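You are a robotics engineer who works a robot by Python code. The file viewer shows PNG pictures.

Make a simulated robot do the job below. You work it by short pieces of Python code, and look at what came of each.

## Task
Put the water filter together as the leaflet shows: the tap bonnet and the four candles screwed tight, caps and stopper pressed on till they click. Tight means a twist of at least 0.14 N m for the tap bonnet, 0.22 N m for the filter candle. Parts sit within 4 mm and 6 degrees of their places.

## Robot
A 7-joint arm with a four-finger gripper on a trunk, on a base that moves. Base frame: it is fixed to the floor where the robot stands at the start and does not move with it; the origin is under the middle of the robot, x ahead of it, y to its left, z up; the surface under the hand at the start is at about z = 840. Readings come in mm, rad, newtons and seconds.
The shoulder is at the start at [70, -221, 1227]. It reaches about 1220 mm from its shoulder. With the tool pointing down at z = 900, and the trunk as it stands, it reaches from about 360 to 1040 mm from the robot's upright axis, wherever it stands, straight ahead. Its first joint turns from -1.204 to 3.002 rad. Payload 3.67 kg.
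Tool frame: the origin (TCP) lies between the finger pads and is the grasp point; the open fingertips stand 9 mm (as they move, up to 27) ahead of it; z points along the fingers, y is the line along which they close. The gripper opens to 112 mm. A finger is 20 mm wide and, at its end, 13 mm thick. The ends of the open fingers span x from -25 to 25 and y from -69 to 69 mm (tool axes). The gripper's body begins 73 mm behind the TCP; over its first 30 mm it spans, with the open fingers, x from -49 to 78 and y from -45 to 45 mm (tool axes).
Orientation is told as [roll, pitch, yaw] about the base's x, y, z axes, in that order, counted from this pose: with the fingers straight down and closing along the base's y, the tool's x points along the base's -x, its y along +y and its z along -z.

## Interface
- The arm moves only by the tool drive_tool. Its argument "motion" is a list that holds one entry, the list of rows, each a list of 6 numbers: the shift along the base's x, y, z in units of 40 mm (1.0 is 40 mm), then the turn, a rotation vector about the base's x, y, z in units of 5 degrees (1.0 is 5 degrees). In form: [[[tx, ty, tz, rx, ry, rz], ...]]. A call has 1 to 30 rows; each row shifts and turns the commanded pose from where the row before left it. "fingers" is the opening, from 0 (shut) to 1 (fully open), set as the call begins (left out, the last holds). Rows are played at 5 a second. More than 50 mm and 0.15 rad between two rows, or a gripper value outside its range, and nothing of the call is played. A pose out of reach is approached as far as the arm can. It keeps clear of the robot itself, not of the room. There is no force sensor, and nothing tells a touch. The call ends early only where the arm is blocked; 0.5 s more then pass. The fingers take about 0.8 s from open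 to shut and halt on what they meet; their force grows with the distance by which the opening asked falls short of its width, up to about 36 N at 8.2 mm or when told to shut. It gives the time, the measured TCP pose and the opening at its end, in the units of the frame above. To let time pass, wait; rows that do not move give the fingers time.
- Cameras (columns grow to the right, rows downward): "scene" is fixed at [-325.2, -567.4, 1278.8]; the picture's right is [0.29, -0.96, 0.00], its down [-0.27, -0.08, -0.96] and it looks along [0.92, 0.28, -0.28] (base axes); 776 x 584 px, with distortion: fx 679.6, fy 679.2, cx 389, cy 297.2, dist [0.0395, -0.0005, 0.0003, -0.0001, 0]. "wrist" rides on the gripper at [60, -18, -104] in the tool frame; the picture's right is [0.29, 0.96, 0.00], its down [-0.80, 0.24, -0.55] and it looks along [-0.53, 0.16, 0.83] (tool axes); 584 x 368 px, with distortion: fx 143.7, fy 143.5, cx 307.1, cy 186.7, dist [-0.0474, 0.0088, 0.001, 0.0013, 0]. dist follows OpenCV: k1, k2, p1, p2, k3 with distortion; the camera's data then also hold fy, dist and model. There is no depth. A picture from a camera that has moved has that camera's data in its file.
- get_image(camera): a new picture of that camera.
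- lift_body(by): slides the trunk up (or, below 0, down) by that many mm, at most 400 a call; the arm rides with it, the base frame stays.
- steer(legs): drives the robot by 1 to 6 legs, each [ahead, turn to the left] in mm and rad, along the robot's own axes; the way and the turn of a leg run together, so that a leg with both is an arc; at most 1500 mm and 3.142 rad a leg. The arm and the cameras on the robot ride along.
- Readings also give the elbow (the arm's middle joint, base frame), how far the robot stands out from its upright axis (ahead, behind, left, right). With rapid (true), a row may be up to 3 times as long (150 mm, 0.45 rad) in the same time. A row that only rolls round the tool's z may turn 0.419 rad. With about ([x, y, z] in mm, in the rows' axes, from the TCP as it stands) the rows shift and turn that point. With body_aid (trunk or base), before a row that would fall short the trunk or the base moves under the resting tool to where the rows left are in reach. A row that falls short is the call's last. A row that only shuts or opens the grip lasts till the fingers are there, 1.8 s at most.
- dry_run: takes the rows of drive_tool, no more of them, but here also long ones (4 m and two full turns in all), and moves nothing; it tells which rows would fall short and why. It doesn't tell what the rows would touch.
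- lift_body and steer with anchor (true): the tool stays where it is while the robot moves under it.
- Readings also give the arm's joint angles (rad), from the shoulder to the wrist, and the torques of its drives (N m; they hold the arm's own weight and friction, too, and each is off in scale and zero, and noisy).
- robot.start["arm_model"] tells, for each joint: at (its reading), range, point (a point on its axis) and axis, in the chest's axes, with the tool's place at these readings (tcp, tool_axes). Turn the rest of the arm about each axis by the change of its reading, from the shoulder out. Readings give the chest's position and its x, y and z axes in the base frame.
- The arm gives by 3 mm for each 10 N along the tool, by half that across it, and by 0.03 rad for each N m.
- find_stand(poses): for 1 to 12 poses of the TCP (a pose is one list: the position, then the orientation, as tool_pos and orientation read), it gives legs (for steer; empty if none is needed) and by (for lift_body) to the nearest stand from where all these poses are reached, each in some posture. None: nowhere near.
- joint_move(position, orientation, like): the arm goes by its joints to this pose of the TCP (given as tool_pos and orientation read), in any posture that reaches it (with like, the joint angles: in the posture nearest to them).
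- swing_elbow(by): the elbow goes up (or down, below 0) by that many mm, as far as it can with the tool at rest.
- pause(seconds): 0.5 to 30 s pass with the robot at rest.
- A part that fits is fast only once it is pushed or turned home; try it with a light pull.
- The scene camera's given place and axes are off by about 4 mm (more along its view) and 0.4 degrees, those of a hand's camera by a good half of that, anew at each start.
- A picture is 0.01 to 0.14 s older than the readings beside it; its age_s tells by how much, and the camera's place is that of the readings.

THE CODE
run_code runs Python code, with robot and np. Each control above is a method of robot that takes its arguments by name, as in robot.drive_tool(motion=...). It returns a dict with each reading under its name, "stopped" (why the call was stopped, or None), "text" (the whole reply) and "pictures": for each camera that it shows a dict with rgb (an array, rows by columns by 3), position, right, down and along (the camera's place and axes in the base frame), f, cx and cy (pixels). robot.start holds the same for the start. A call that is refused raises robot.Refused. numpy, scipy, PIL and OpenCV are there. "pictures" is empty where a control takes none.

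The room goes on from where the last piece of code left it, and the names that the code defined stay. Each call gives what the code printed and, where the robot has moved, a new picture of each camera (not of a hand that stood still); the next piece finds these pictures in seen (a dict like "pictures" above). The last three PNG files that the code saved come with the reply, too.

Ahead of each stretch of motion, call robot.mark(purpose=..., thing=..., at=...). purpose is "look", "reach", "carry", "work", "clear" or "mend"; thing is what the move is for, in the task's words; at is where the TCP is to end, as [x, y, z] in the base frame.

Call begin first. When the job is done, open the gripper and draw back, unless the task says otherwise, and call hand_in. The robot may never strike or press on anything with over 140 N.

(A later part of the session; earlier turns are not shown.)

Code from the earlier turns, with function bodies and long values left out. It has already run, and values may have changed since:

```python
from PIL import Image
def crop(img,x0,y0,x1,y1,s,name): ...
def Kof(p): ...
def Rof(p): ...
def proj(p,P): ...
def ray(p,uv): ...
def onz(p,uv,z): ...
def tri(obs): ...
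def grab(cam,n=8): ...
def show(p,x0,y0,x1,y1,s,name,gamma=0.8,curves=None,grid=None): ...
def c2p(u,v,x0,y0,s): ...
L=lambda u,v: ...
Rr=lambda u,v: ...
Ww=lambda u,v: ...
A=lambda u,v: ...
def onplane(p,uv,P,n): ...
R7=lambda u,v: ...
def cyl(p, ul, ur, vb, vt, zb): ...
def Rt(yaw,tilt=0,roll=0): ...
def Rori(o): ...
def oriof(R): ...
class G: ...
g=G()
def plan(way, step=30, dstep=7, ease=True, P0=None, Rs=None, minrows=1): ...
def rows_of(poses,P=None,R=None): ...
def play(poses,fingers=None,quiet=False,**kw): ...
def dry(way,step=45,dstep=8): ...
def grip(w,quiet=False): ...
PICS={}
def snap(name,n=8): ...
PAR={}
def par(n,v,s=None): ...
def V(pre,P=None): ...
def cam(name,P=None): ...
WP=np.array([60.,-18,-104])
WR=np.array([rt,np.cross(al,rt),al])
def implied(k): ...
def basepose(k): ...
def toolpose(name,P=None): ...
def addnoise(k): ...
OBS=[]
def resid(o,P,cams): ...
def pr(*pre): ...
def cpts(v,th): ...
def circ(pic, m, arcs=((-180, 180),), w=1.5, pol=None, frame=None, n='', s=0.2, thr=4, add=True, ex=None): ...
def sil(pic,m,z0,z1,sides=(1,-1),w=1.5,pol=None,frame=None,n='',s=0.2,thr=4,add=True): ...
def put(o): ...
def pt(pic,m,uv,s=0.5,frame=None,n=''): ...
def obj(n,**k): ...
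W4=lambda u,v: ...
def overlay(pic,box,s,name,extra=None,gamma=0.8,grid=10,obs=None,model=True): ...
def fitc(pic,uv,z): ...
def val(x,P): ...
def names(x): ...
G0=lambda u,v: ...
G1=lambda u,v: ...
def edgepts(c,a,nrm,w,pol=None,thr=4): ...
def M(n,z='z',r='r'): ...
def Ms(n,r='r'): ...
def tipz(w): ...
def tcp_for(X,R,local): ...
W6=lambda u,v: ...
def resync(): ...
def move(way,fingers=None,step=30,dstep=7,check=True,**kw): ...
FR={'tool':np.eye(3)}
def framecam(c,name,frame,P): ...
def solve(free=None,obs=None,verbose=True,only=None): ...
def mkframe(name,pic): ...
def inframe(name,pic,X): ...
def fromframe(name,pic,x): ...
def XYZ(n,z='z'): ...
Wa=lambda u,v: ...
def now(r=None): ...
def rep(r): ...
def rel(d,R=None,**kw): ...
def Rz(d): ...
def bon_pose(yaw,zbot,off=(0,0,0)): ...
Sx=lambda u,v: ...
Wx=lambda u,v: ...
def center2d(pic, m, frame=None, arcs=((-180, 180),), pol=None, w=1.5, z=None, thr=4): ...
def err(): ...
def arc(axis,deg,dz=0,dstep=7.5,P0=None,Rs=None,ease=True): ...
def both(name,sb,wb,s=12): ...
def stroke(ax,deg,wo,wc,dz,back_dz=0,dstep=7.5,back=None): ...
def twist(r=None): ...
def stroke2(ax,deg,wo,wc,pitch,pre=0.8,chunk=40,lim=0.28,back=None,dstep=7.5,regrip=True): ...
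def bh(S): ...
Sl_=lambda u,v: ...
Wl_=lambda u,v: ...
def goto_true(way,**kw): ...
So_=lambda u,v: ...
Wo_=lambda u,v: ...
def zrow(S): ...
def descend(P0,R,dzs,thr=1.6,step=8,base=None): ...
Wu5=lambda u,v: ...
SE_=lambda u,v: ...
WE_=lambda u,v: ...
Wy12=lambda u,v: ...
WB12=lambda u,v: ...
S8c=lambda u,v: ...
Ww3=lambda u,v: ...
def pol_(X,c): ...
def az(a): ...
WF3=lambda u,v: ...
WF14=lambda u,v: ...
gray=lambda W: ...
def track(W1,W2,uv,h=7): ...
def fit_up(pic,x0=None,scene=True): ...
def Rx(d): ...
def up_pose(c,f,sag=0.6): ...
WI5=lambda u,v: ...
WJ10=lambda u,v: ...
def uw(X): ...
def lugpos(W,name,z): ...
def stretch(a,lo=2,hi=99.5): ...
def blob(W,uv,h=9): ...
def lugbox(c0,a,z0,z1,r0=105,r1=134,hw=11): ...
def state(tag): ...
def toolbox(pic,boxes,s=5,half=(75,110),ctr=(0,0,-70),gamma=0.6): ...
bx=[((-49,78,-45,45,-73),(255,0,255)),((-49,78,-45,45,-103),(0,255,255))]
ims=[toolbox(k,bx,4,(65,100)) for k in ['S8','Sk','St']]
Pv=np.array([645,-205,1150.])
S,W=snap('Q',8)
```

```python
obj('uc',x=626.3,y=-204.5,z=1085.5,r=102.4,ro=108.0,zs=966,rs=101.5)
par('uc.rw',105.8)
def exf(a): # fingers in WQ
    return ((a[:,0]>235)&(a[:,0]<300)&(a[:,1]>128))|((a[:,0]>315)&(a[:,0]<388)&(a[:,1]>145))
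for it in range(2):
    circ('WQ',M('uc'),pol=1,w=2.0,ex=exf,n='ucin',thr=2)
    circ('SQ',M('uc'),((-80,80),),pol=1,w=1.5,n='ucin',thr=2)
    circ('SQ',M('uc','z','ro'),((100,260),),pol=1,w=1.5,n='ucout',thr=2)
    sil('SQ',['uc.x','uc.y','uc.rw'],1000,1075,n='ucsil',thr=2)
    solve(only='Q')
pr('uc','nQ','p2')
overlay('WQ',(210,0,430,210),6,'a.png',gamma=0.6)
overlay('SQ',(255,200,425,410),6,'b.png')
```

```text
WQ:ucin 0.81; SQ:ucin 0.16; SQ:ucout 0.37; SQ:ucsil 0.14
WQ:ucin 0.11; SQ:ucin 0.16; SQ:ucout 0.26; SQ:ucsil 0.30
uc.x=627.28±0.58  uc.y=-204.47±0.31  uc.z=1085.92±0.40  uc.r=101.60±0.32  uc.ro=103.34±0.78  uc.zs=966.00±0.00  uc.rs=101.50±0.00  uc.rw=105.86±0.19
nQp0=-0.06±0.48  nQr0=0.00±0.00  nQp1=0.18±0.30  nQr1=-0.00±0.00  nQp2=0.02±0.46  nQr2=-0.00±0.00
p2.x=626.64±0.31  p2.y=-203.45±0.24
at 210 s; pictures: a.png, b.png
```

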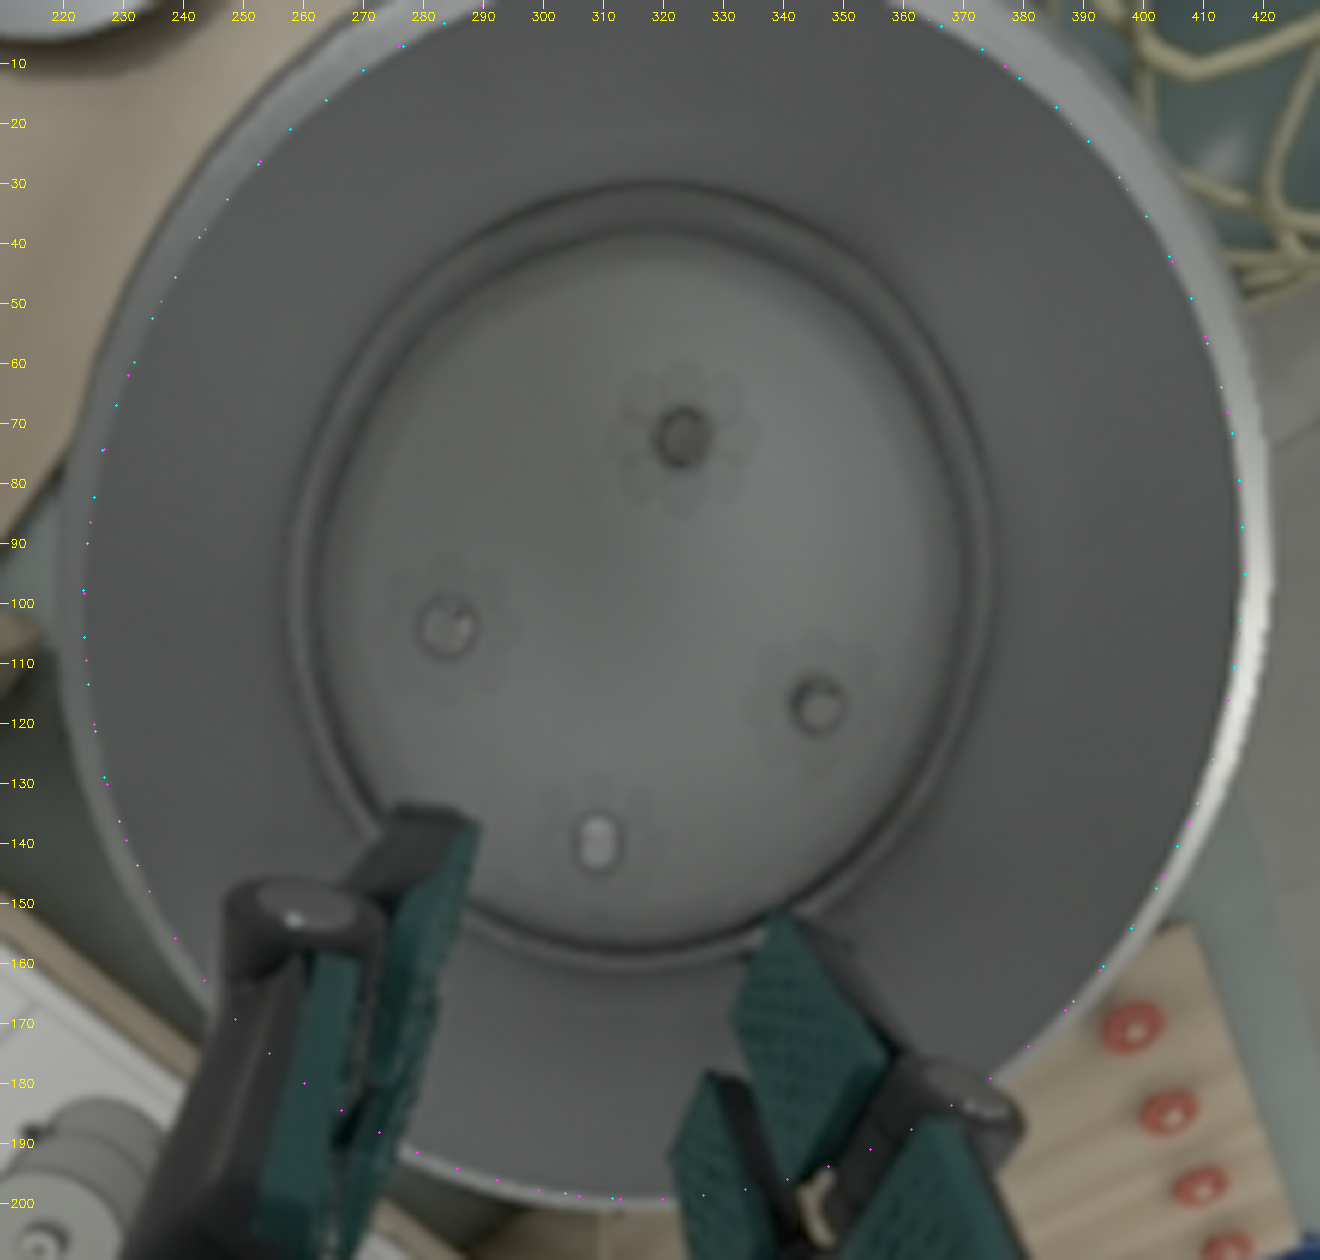

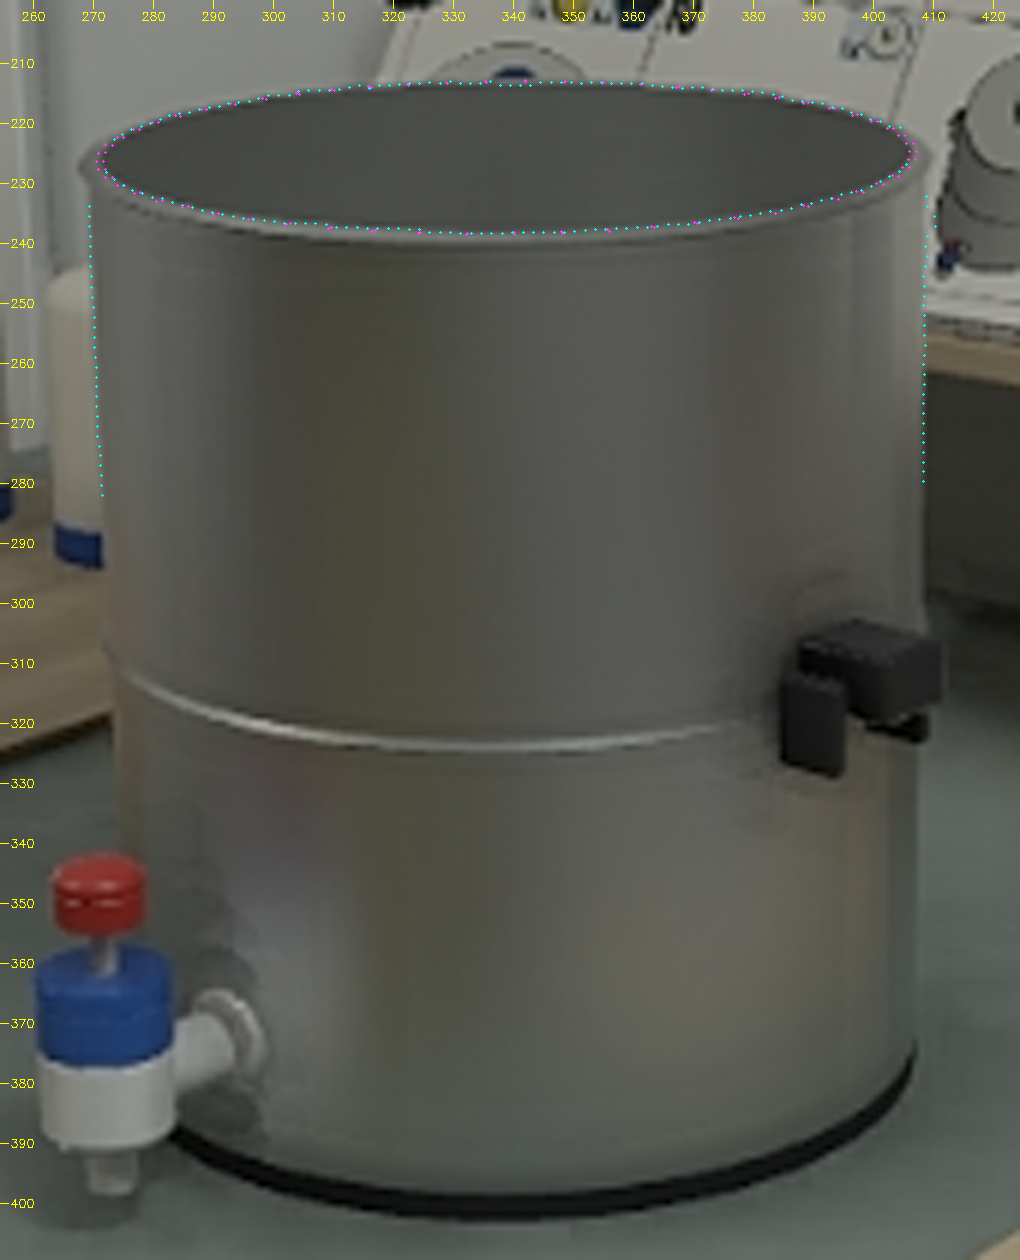

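```python
OBS[:]=[o for o in OBS if o['n']!='ucout']
def crop(pic,uv,h=13,s=12,cur=None,st=True):
    x0,y0=int(uv[0])-h,int(uv[1])-h
    img=PICS[pic]['rgb']; p=img[max(y0,0):y0+2*h,max(x0,0):x0+2*h]; l,hi=np.percentile(p,[0.5,99.8])
    q=dict(rgb=np.clip((img-l)/(hi-l),0,1)*255) if st else PICS[pic]
    a=show(q,x0,y0,x0+2*h,y0+2*h,s,None,gamma=0.9,curves=cur,grid=10)
    return np.pad(a,((0,2*h*s-a.shape[0]),(0,2*h*s-a.shape[1]),(0,0)))
uq={0:(309.2,140),1:(345.6,117),2:(323.3,72.3),3:(284,104)}
up_={0:(361.5,192),1:(404,163),2:(379.5,125)}
for k in up_: print(k,tri([(cam('WQ'),uq[k]),(cam('WP'),up_[k])]))
for k in uq:
    X=onz(cam('WQ'),[uq[k]],965)[0]; print(k,X,pol_(X,XYZ('uc')))
r1=np.hstack([crop('WQ',uq[k]) for k in uq]); r2=np.hstack([crop('WP',up_[k]) for k in up_]+[crop('WF',(385,149))])
Image.fromarray(np.vstack([r1,r2])).save('a.png')
```

```text
0 (array([ 680.4, -183.7,  960.5]), [0.17, 0.17])
1 (array([ 606.8, -150.8,  960.7]), [0.11, 0.11])
2 (array([ 574.3, -225. ,  964.1]), [0.13, 0.13])
0 [ 678.7 -184.6  965. ] (55.1, 21.1, 965.0)
1 [ 606.3 -152.2  965. ] (56.3, 111.9, 965.0)
2 [ 574.5 -225.1  965. ] (56.7, -158.7, 965.0)
3 [ 647.1 -256.9  965. ] (56.1, -69.3, 965.0)
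at 210 s; pictures: a.png
```

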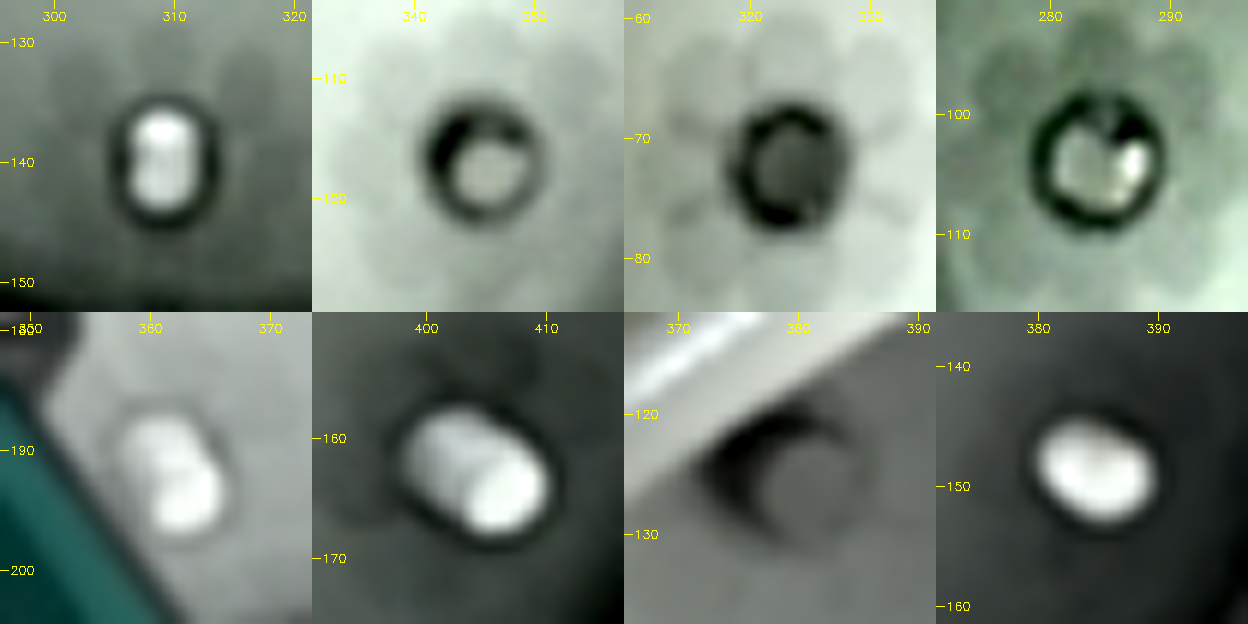

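```python
from scipy.optimize import least_squares
tq={0:(309.0,141.3),1:(346.4,117.8),2:(323.7,72.2),3:(283.3,104.4)}; tp={0:(362.7,193.7),1:(406.3,164.3),2:(381,126.3)}
def studs(v,z): return np.array([[v[0]+v[2]*np.cos(np.radians(v[3]+90*k)),v[1]+v[2]*np.sin(np.radians(v[3]+90*k)),z] for k in range(4)])
def f(v):
    T=studs(v,v[4]); Mi=studs(v,v[5]); cq,cp=cam('WQ'),cam('WP')
    return np.concatenate([(proj(cq,T)-list(tq.values())).ravel(),(proj(cp,T[:3])-list(tp.values())).ravel(),(proj(cq,Mi)-list(uq.values())).ravel(),(proj(cp,Mi[:3])-list(up_.values())).ravel()])
s=least_squares(f,[627,-204,56.5,21,968,961]); SV=s.x; print(SV.round(2).tolist(),np.abs(s.fun).max())
def cyl(c,X,r,zs,n=24): return [(proj(c,cpts([X[0],X[1],z,r],np.linspace(0,2*np.pi,n))),col) for z,col in zip(zs,[(255,0,255),(0,200,255),(255,255,0)])]
zf=2*SV[5]-SV[4]; print(zf)
r1=np.hstack([crop('WQ',uq[k],cur=cyl(cam('WQ'),studs(SV,0)[k],5.5,[SV[4],zf])) for k in uq]); r2=np.hstack([crop('WP',up_[k],cur=cyl(cam('WP'),studs(SV,0)[k],5.5,[SV[4],zf])) for k in up_]+[crop('WF',(385,149))])
Image.fromarray(np.vstack([r1,r2])).save('a.png')
rows=[]
for pic in ['SQ','WF','WG','WH']:
    rows.append(np.hstack([crop(pic,proj(cam(pic),[[645.5+25*k,130+67.6*k,860]])[0],h=16,s=9,st=False) if 16<proj(cam(pic),[[645.5+25*k,130+67.6*k,860]])[0][1] else np.zeros((288,288,3),np.uint8) for k in range(4)]))
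Image.fromarray(np.vstack(rows)).save('b.png')
```

```text
[627.09, -204.29, 56.59, 21.03, 967.6, 961.91] 0.6078358243507722
956.2131116378084
at 210 s; pictures: a.png, b.png
```

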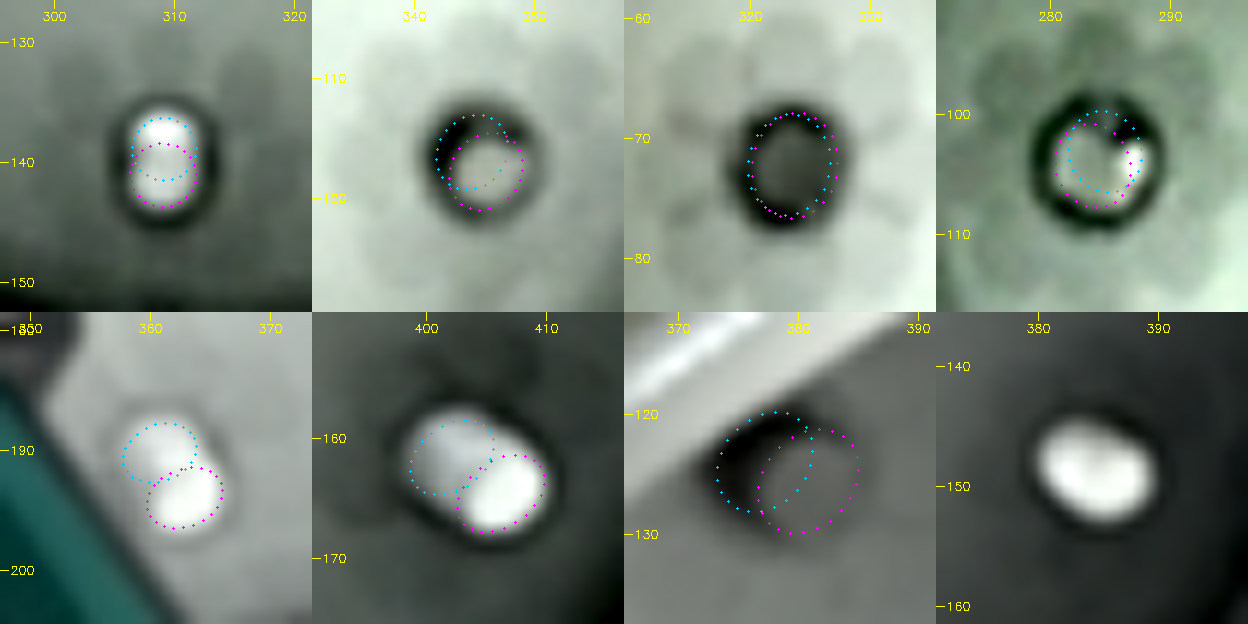

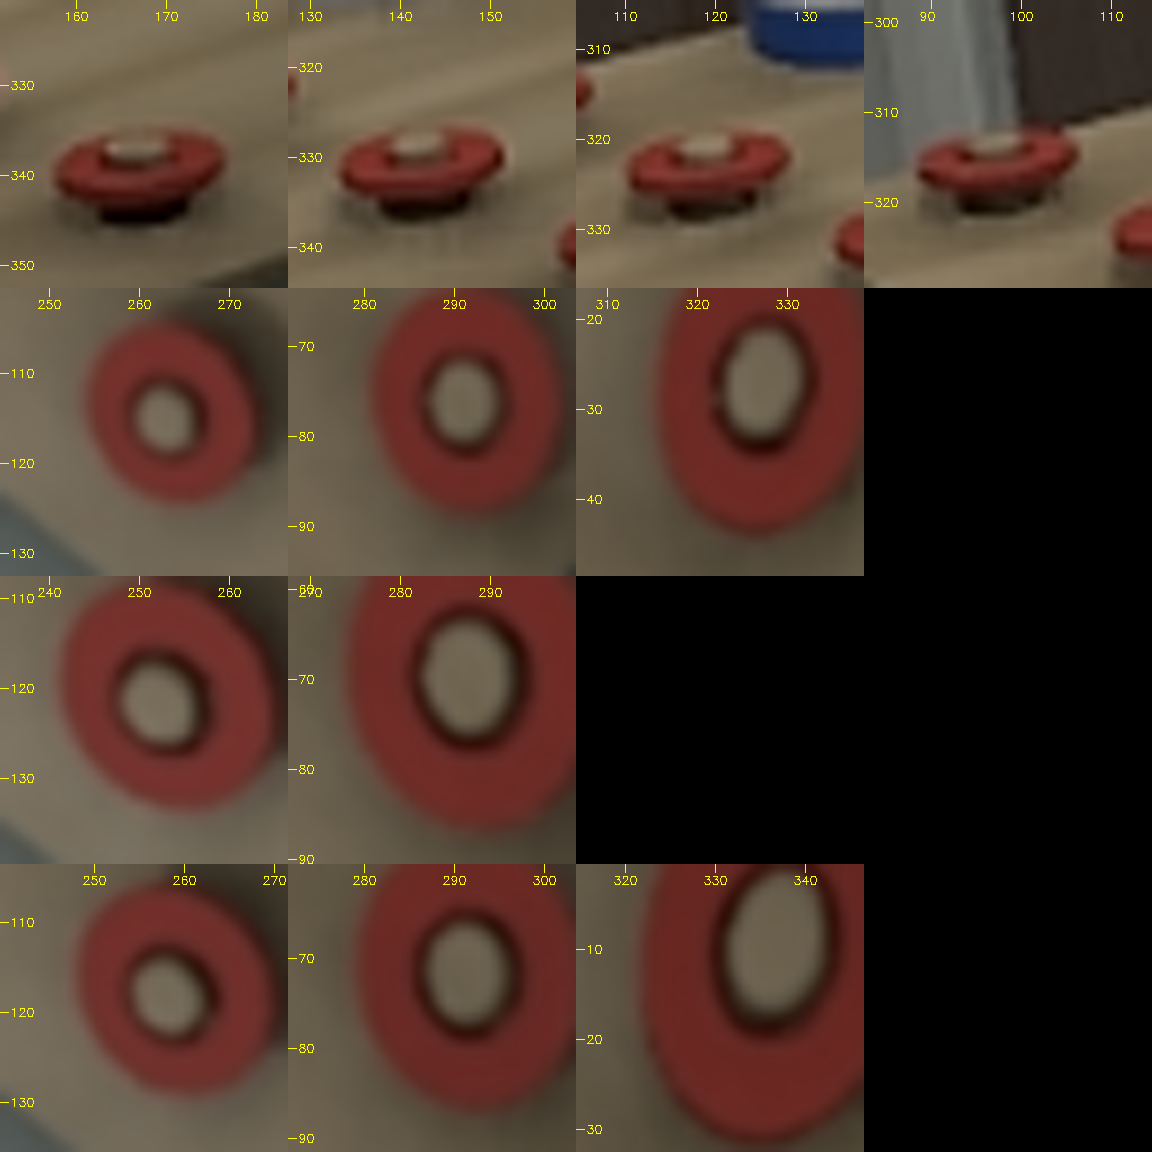

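```python
RED=[-1,.5,.5]
par('w.zt',862); par('w.zb',857); par('w.zm',859.5); par('w.r',16.7); par('w.zp',864); par('w.rp',6); par('w.ri',7.5)
for k in range(4): obj(f'w{k}',x=645.7+24.8*k,y=130+67.6*k)
for k,uv in enumerate([(167,339),(142.3,331),(119.3,323),(97.3,315.4)]):
    X=onz(cam('SQ'),[uv],860)[0]; print(k,X)
for pic in ['WF','WG','WH']:
    for k in range(3):
        u=proj(cam(pic),[[PAR[f'w{k}.x'],PAR[f'w{k}.y'],860]])[0]
        if u[1]<5: continue
        for it in range(2):
            circ(pic,[f'w{k}.x',f'w{k}.y','w.zm','w.r'],pol=RED,w=2.5,n=f'w{k}',thr=2)
            circ(pic,[f'w{k}.x',f'w{k}.y','w.zp','w.rp'],pol=-1,w=1.5,n=f'w{k}p',thr=2)
for it in range(3):
    for k in range(4):
        circ('SQ',[f'w{k}.x',f'w{k}.y','w.zt','w.r'],((95,135),(225,265)),pol=RED,w=1.5,n=f'w{k}t',thr=2)
        circ('SQ',[f'w{k}.x',f'w{k}.y','w.zb','w.r'],((-85,85),),pol=RED,w=1.5,n=f'w{k}b',thr=2)
        circ('WQ',[f'w{k}.x',f'w{k}.y','w.zm','w.r'],pol=RED,w=1.5,n=f'w{k}',thr=2,s=0.4)
    solve(only='QFGH',verbose=it==2)
pr('w.','w0','w1','w2','w3')
overlay('SQ',(80,300,185,355),14,'a.png')
```

```text
0 [639.  128.4 860. ]
1 [662.3 195.5 860. ]
2 [688.1 264.  860. ]
3 [714.2 333.7 860. ]
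WF:upi 0.65; WQ:ucin 0.11; SQ:ucin 0.16; SQ:ucsil 0.30; WF:w0 0.11; WF:w0p 0.96; WF:w1 0.08; WF:w1p 1.23; WF:w2 0.11; WF:w2p 1.73; WG:w0 0.11; WG:w0p 2.01; WG:w1 0.14; WG:w1p 0.46; WG:w2 0.14; WG:w2p 0.54; WH:w0 0.11; WH:w0p 1.02; WH:w1 0.13; WH:w1p 0.30; WH:w2 0.06; WH:w2p 0.51; SQ:w0t 0.11; SQ:w0b 0.48; WQ:w0 0.39; SQ:w1t 0.15; SQ:w1b 0.43; WQ:w1 0.43; SQ:w2t 0.16; SQ:w2b 0.31; WQ:w2 0.47; SQ:w3t 0.08; SQ:w3b 0.36; WQ:w3 0.71
w.zt=857.70±0.50  w.zb=855.11±0.49  w.zm=857.71±0.73  w.r=15.71±0.05  w.zp=860.93±0.74  w.rp=5.69±0.06  w.ri=7.50±0.00
w0.x=646.86±0.33  w0.y=134.55±0.32
w1.x=672.26±0.32  w1.y=203.41±0.34
w2.x=697.82±0.35  w2.y=272.41±0.43
w3.x=723.36±0.58  w3.y=342.27±0.60
at 210 s; pictures: a.png
```

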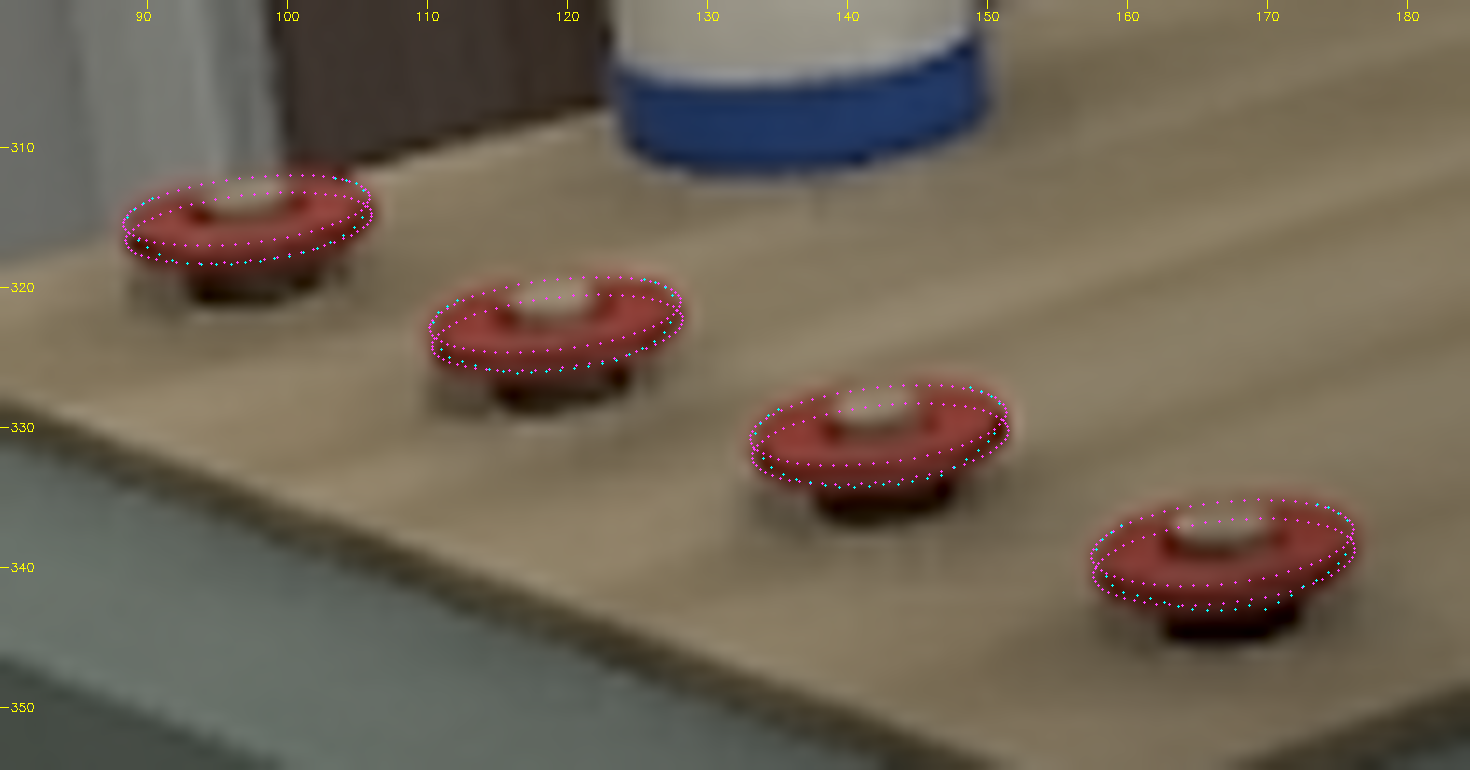

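```python
for it in range(2):
    for pic in ['WF','WG','WH']:
        for k in range(3):
            u=proj(cam(pic),[[PAR[f'w{k}.x'],PAR[f'w{k}.y'],860]])[0]
            if u[1]<5: continue
            circ(pic,[f'w{k}.x',f'w{k}.y','w.zm','w.r'],pol=RED,w=1.5,n=f'w{k}',thr=2)
            circ(pic,[f'w{k}.x',f'w{k}.y','w.zp','w.rp'],pol=-1,w=1.2,n=f'w{k}p',thr=2)
    solve(only='FGH',verbose=it==1)
pr('w.','w0','w1','w2','w3')
WA=lambda k:np.array([PAR[f'w{k}.x'],PAR[f'w{k}.y'],(PAR['w.zt']+PAR['w.zb'])/2])
LW=np.array([0,0,tipz(30)-3.5]); print(LW)
Rw=Rt(21,6); Pw=tcp_for(WA(0),Rw,LW); print(Pw)
robot.mark(purpose='reach',thing='red washer',at=Pw.round().tolist())
goto_true([([647,5,1135],Rt(19,6)),(Pw+[0,-5,60],Rw),(Pw+[0,0,22],Rw)],fingers=44,step=38)
S,W=snap('R',8); addnoise('R')
u=proj(cam('WR'),[WA(0)])[0]; print(u)
show(W,u[0]-60,u[1]-50,u[0]+60,u[1]+60,9,'a.png',gamma=0.6,grid=10,curves=cyl(cam('WR'),WA(0),15.7,[857.7]))
```

```text
WF:upi 0.66; WG:w2 0.14; WG:w2p 0.93; WF:w0 0.10; WF:w0p 0.23; WF:w1 0.09; WF:w1p 0.18; WF:w2 0.18; WF:w2p 0.19; WG:w0 0.12; WG:w0p 0.25; WG:w1 0.13; WG:w1p 0.24; WH:w0 0.14; WH:w0p 0.14; WH:w1 0.12; WH:w1p 0.16; WH:w2 0.18; WH:w2p 0.28
w.zt=857.68±0.50  w.zb=855.12±0.49  w.zm=857.66±0.71  w.r=15.74±0.05  w.zp=860.74±0.72  w.rp=5.29±0.04  w.ri=7.50±0.00
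w0.x=646.82±0.33  w0.y=134.51±0.32
w1.x=672.30±0.32  w1.y=203.58±0.32
w2.x=697.78±0.35  w2.y=272.41±0.42
w3.x=723.35±0.57  w3.y=342.32±0.59
[ 0.   0.  23.5]
[644.5 133.6 879.8]
t 212.9 pos [643.9 134.6 902.4] err [0.6 1.  1.6] rot err [0.15, 0.12, 0.16] open 44.5 stopped None
   q [1.934, -0.023, 0.719, 1.789, 1.723, 0.653, -1.89] tq [42.79, 5.6, 13.27, -2.6, -0.21, 0.16, 0.0] elbow [564.3, -188.0, 1482.4] chest z 1327.6
[306.4 157.3]
at 213 s; pictures: scene, wrist, a.png
```

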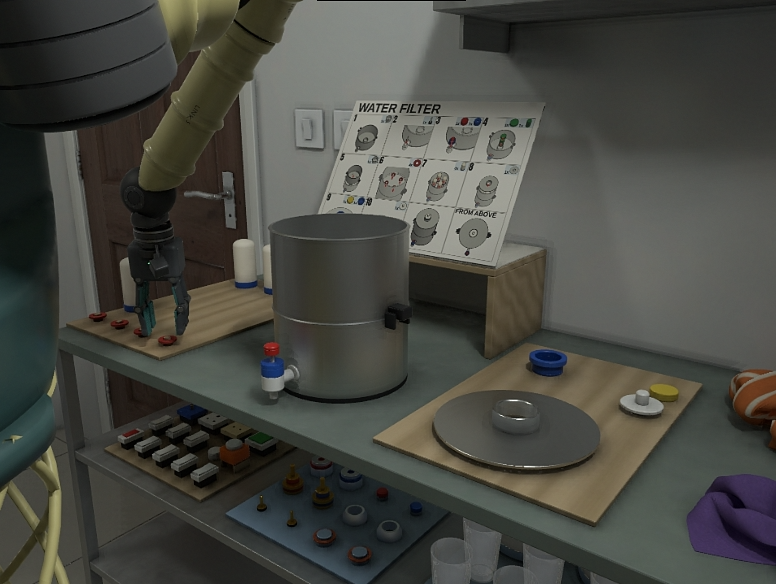

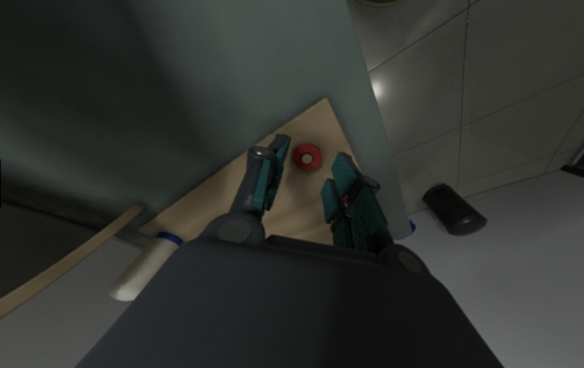

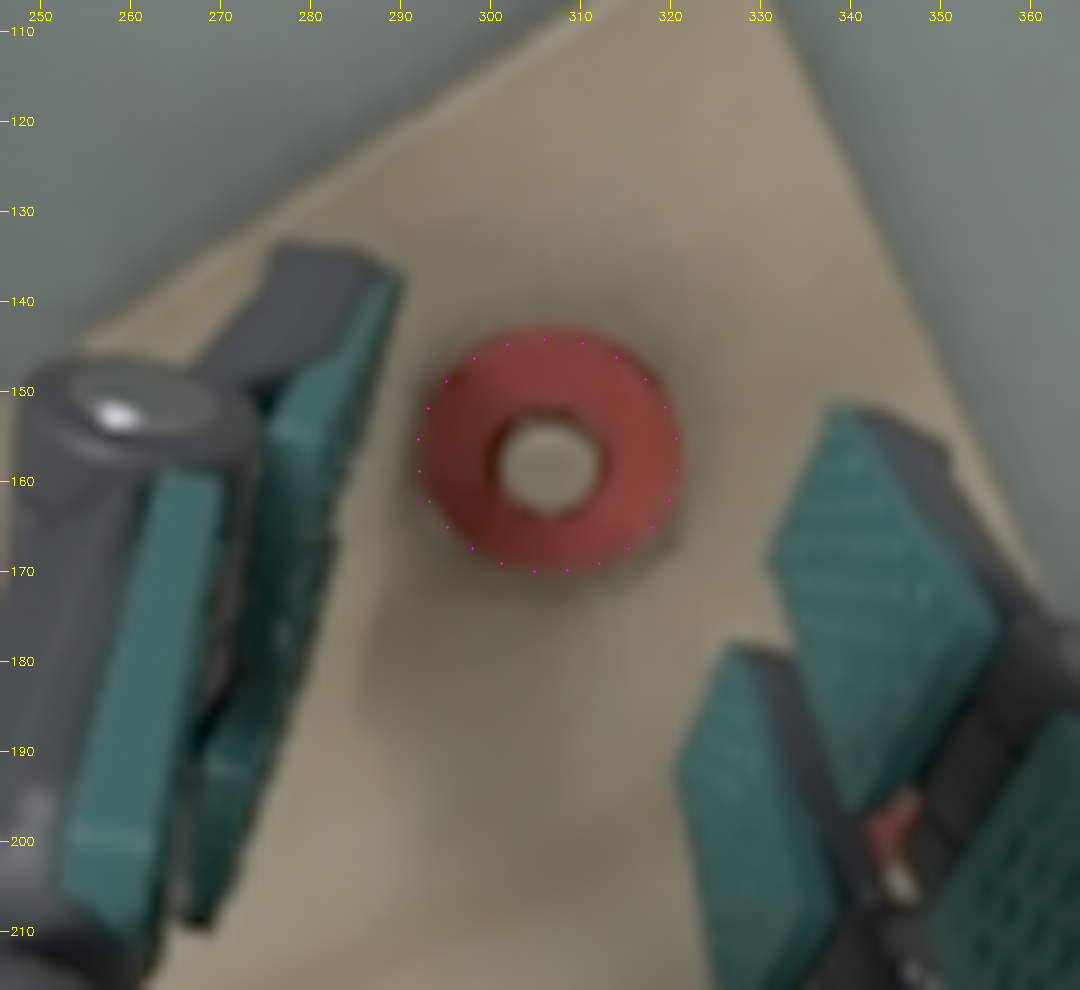

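```python
def fitw(pic,k):
    for it in range(2):
        circ(pic,[f'w{k}.x',f'w{k}.y','w.zt','w.r'],((110,250),),pol=RED,w=2,n=f'w{k}t',thr=2)
        circ(pic,[f'w{k}.x',f'w{k}.y','w.zb','w.r'],((-70,70),),pol=RED,w=2,n=f'w{k}b',thr=2)
        circ(pic,[f'w{k}.x',f'w{k}.y','w.zp','w.rp'],pol=[1,-.5,-.5],w=1.5,n=f'w{k}p',thr=2)
        solve(only=pic[1:],verbose=it==1)
fitw('WR',0); pr('w.','w0','nRp')
T,R=toolpose('WR'); print('washer in tool',R.T@(WA(0)-T))
Pw=tcp_for(WA(0),Rw,LW); d=Pw-T; print(d)
rel(d,step=14)
r=grip(26.5)
S,W=snap('S',8); addnoise('S')
u=proj(cam('WS'),[WA(0)])[0]
a=show(W,u[0]-40,u[1]-40,u[0]+40,u[1]+40,9,None,gamma=0.6,grid=10,curves=cyl(cam('WS'),WA(0),15.7,[857.7]))
b=show(S,145,310,195,360,14.4,None,gamma=0.6,grid=10)
Image.fromarray(np.hstack([a[:720],b[:720]])).save('a.png')
```

```text
WR:w0t 0.12; WR:w0b 0.27; WR:w0p 0.41
w.zt=857.35±0.45  w.zb=854.77±0.44  w.zm=858.45±0.50  w.r=15.68±0.04  w.zp=861.58±0.47  w.rp=5.28±0.03  w.ri=7.50±0.00
w0.x=646.91±0.27  w0.y=134.73±0.26
nRp0=0.22±0.31  nRp1=-0.16±0.29  nRp2=0.16±0.38
washer in tool [ 2.1 -0.9 46.5]
[  0.5  -0.6 -23.1]
t 213.7 pos [645.5 135.3 880.1] err [1.7 2.3 2.4] rot err [0.11, 0.08, 0.2] open 44.5 stopped None
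   q [1.901, -0.035, 0.7, 1.768, 1.695, 0.637, -1.873] tq [42.64, 3.7, 11.46, -2.29, 0.05, 0.23, 0.08] elbow [568.3, -180.0, 1469.5] chest z 1327.7
t 214.3 pos [645.6 134.9 880. ] err [1.8 2.  2.3] rot err [0.12, 0.08, 0.21] open 28.4 stopped None
   q [1.901, -0.035, 0.7, 1.768, 1.695, 0.637, -1.873] tq [42.53, 4.98, 12.31, -3.47, -0.09, 0.4, 0.01] elbow [568.3, -180.0, 1469.5] chest z 1327.7
at 214 s; pictures: scene, wrist, a.png
```

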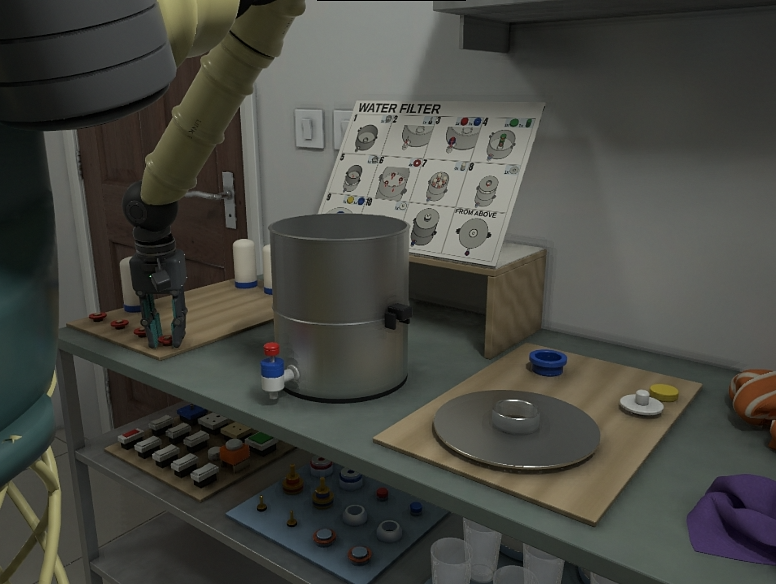

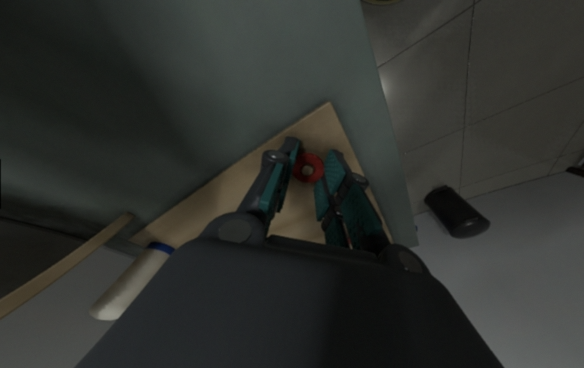

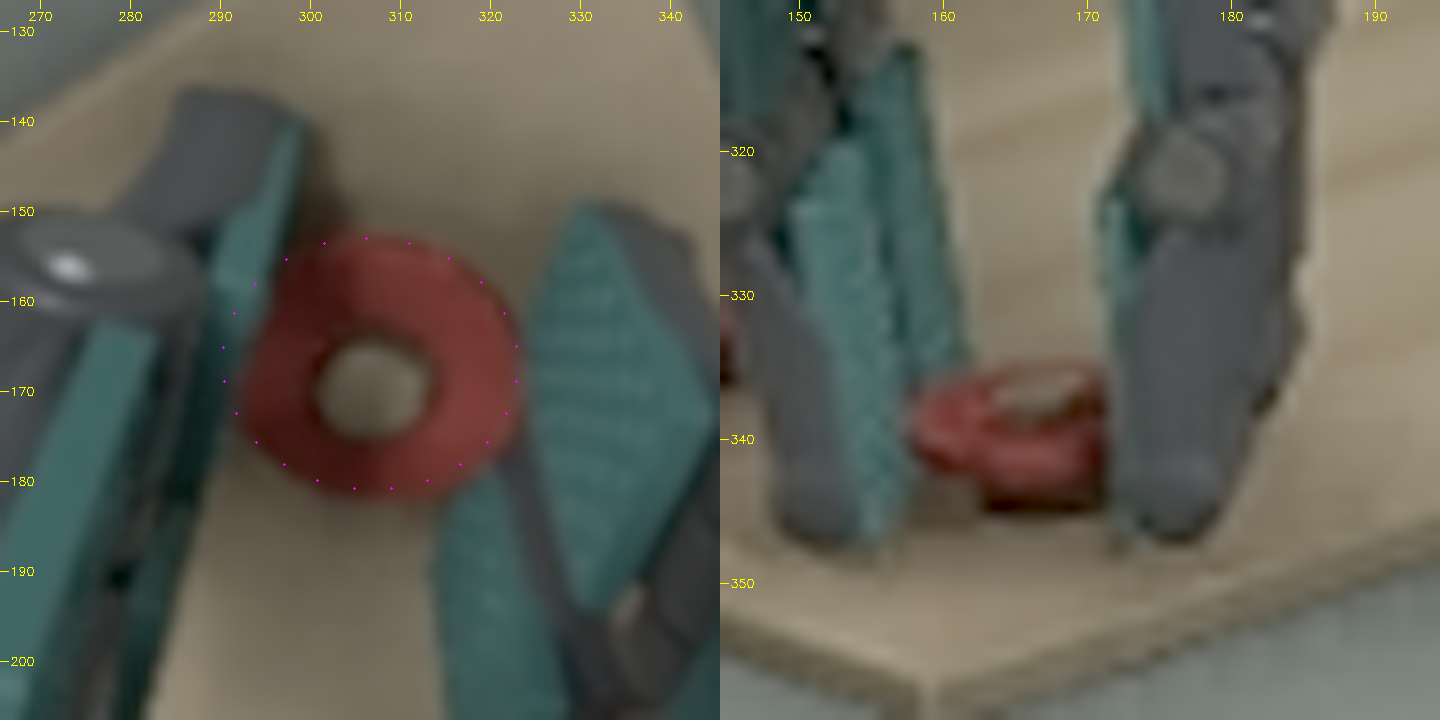

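```python
ST=lambda k:studs(SV,SV[4])[k]
robot.mark(purpose='carry',thing='red washer',at=tcp_for(ST(0)+[0,0,-4],Rw,LW).round().tolist())
rel([0,0,32],step=16)
S,W=snap('T',8); addnoise('T')
T,R=toolpose('WT'); X=T+R@LW
u=proj(cam('WT'),[X])[0]; v=proj(cam('ST'),[X])[0]
a=show(W,u[0]-30,u[1]-30,u[0]+30,u[1]+30,12,None,gamma=0.6,grid=10,curves=cyl(cam('WT'),X,15.7,[X[2]+1.3])+cyl(cam('WT'),X,7,[X[2]+1.3]))
b=show(S,v[0]-25,v[1]-25,v[0]+25,v[1]+25,14.4,None,gamma=0.6,grid=10)
Image.fromarray(np.hstack([a[:720],b[:720]])).save('a.png')
```

```text
t 215.2 pos [644.6 134.6 912.3] err [0.8 1.7 2.6] rot err [0.09, 0.05, 0.19] open 28.4 stopped None
   q [1.943, -0.01, 0.731, 1.796, 1.728, 0.668, -1.897] tq [42.37, 4.14, 12.5, -2.73, -0.07, 0.38, -0.17] elbow [561.9, -191.8, 1490.2] chest z 1327.6
at 215 s; pictures: scene, wrist, a.png
```

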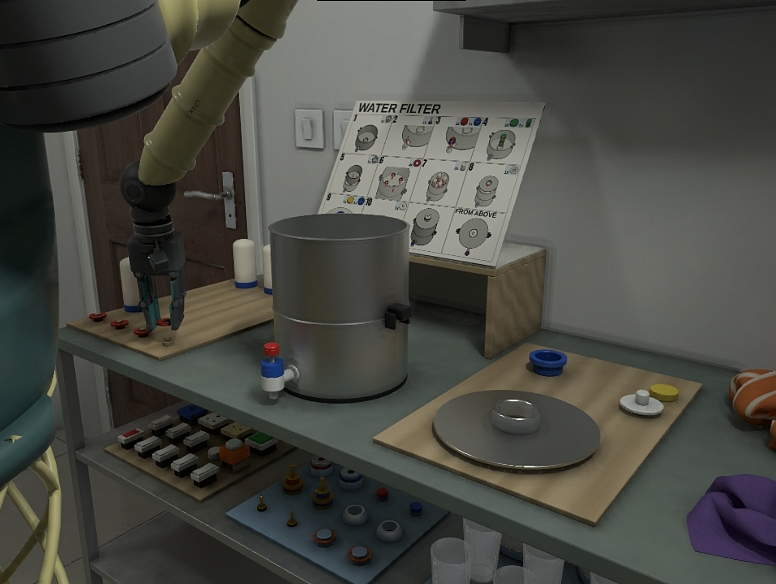

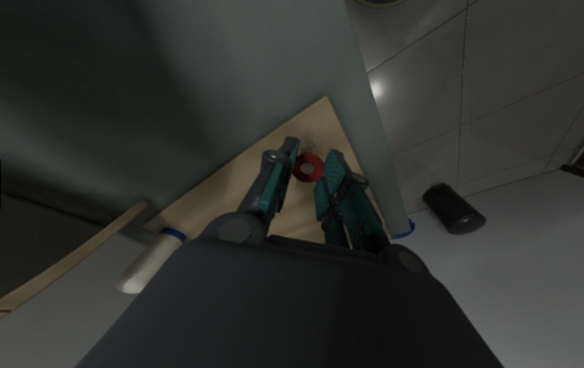

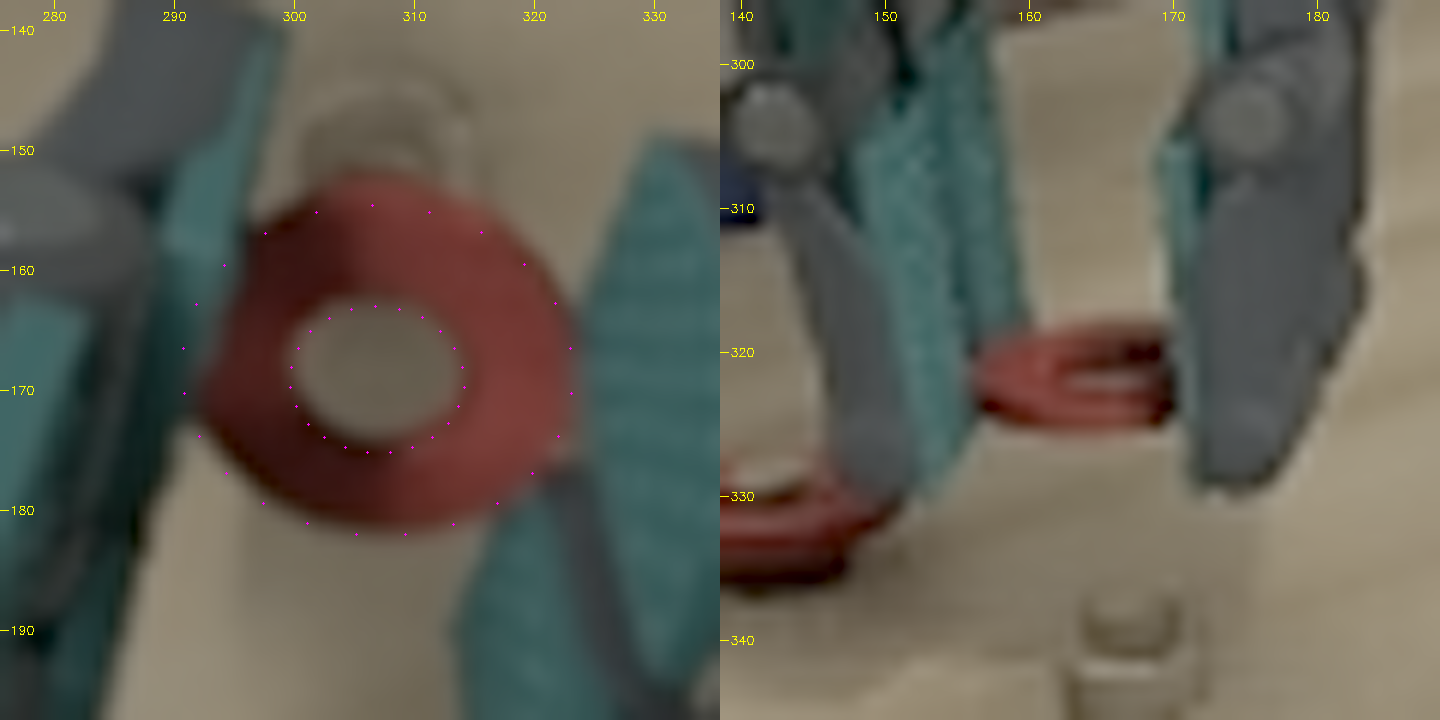

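```python
mkframe('w0','WT')
def heldw(pic,fr,n):
    T,R=toolpose(pic); x=inframe(fr,pic,T+R@LW); obj(n,x=x[0],y=x[1],z=x[2]); 
    uv,r=center2d(pic,[n+'.x',n+'.y',n+'.z',6.7] ,frame=fr,pol=[1,-.5,-.5],w=2,thr=2)
    return XYZ('tmp'),r
x,r=heldw('WT','w0','hw'); print(x,r, FR['w0']@x)
Pp=tcp_for(ST(0),Rw,LW); print(Pp)
goto_true([([648,110,1030],Rw),([658,30,1135],Rw),([674,-130,1148],Rw),(np.r_[Pp[:2],1115],Rw),(Pp+[0,0,38],Rw)],step=36)
S,W=snap('U',8); addnoise('U')
T,R=toolpose('WU'); X=T+R@LW; c=cam('WU')
u=proj(c,[X])[0]
show(W,u[0]-35,u[1]-40,u[0]+35,u[1]+25,14,'a.png',gamma=0.6,grid=10,curves=cyl(c,X,7,[X[2]])+cyl(c,ST(0),5.7,[SV[4],955.5]))
```

```text
[  2.    1.  -23.4] 6.705984467240897 [ 0.2  0.2 23.5]
[ 677.6 -184.9  991. ]
t 219.1 pos [ 676.9 -184.8 1029. ] err [-0.   1.8  2.6] rot err [0.16, 0.1, 0.19] open 28.4 stopped None
   q [2.168, 0.628, 0.621, 2.03, 1.735, 0.81, -2.374] tq [38.22, -6.81, 14.23, -3.13, -0.04, 0.34, -0.03] elbow [444.2, -511.4, 1548.4] chest z 1327.3
at 219 s; pictures: scene, wrist, a.png
```

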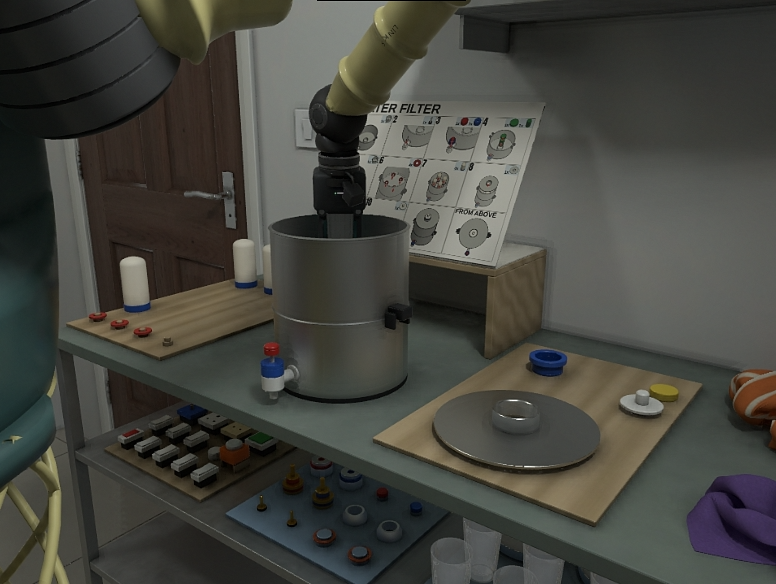

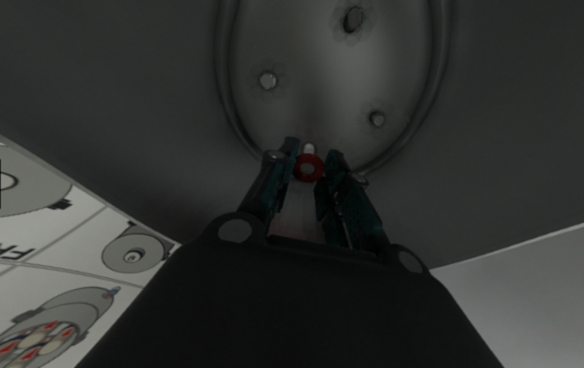

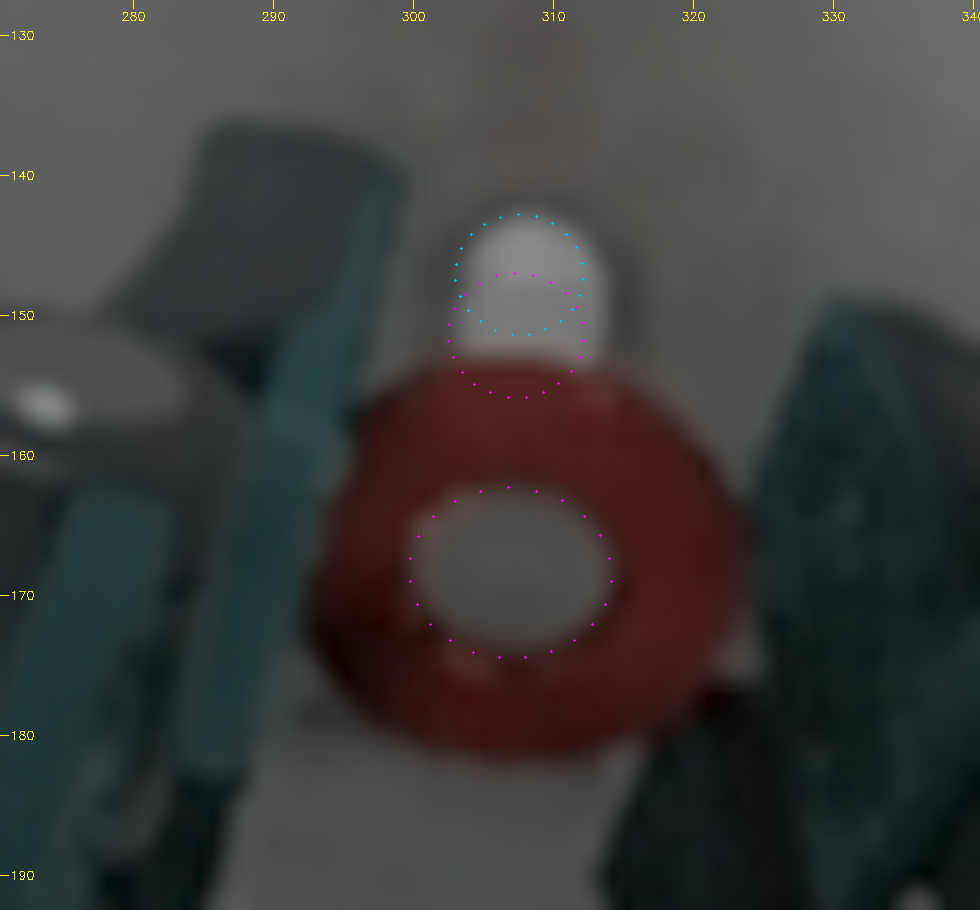

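```python
c=cam('WU')
Image.fromarray(np.hstack([crop('WU',proj(c,[ST(k)-[0,0,5]])[0],h=16,s=11,cur=cyl(c,ST(k),5.7,[SV[4],955.5])) for k in range(4)])).save('a.png')
print([proj(c,[ST(k)])[0] for k in range(4)])
print(PICS['WU']['tool_pos'],basepose('U')[0], Rof(PICS['WU']).T@WR, PICS['WU']['position']-Rof(PICS['WU']).T@WR@WP)
```

```text
[array([307.4, 151.6]), array([376.8, 119. ]), array([353.1,  17.2]), array([265.5,  79.1])]
[ 677.2 -184.8 1030.3] [ 676.9 -184.8 1029. ] [[-0.9 -0.4  0.1]
 [-0.4  0.9  0. ]
 [-0.1  0.  -1. ]] [ 676.5 -184.7 1027.7]
at 219 s; pictures: a.png
```

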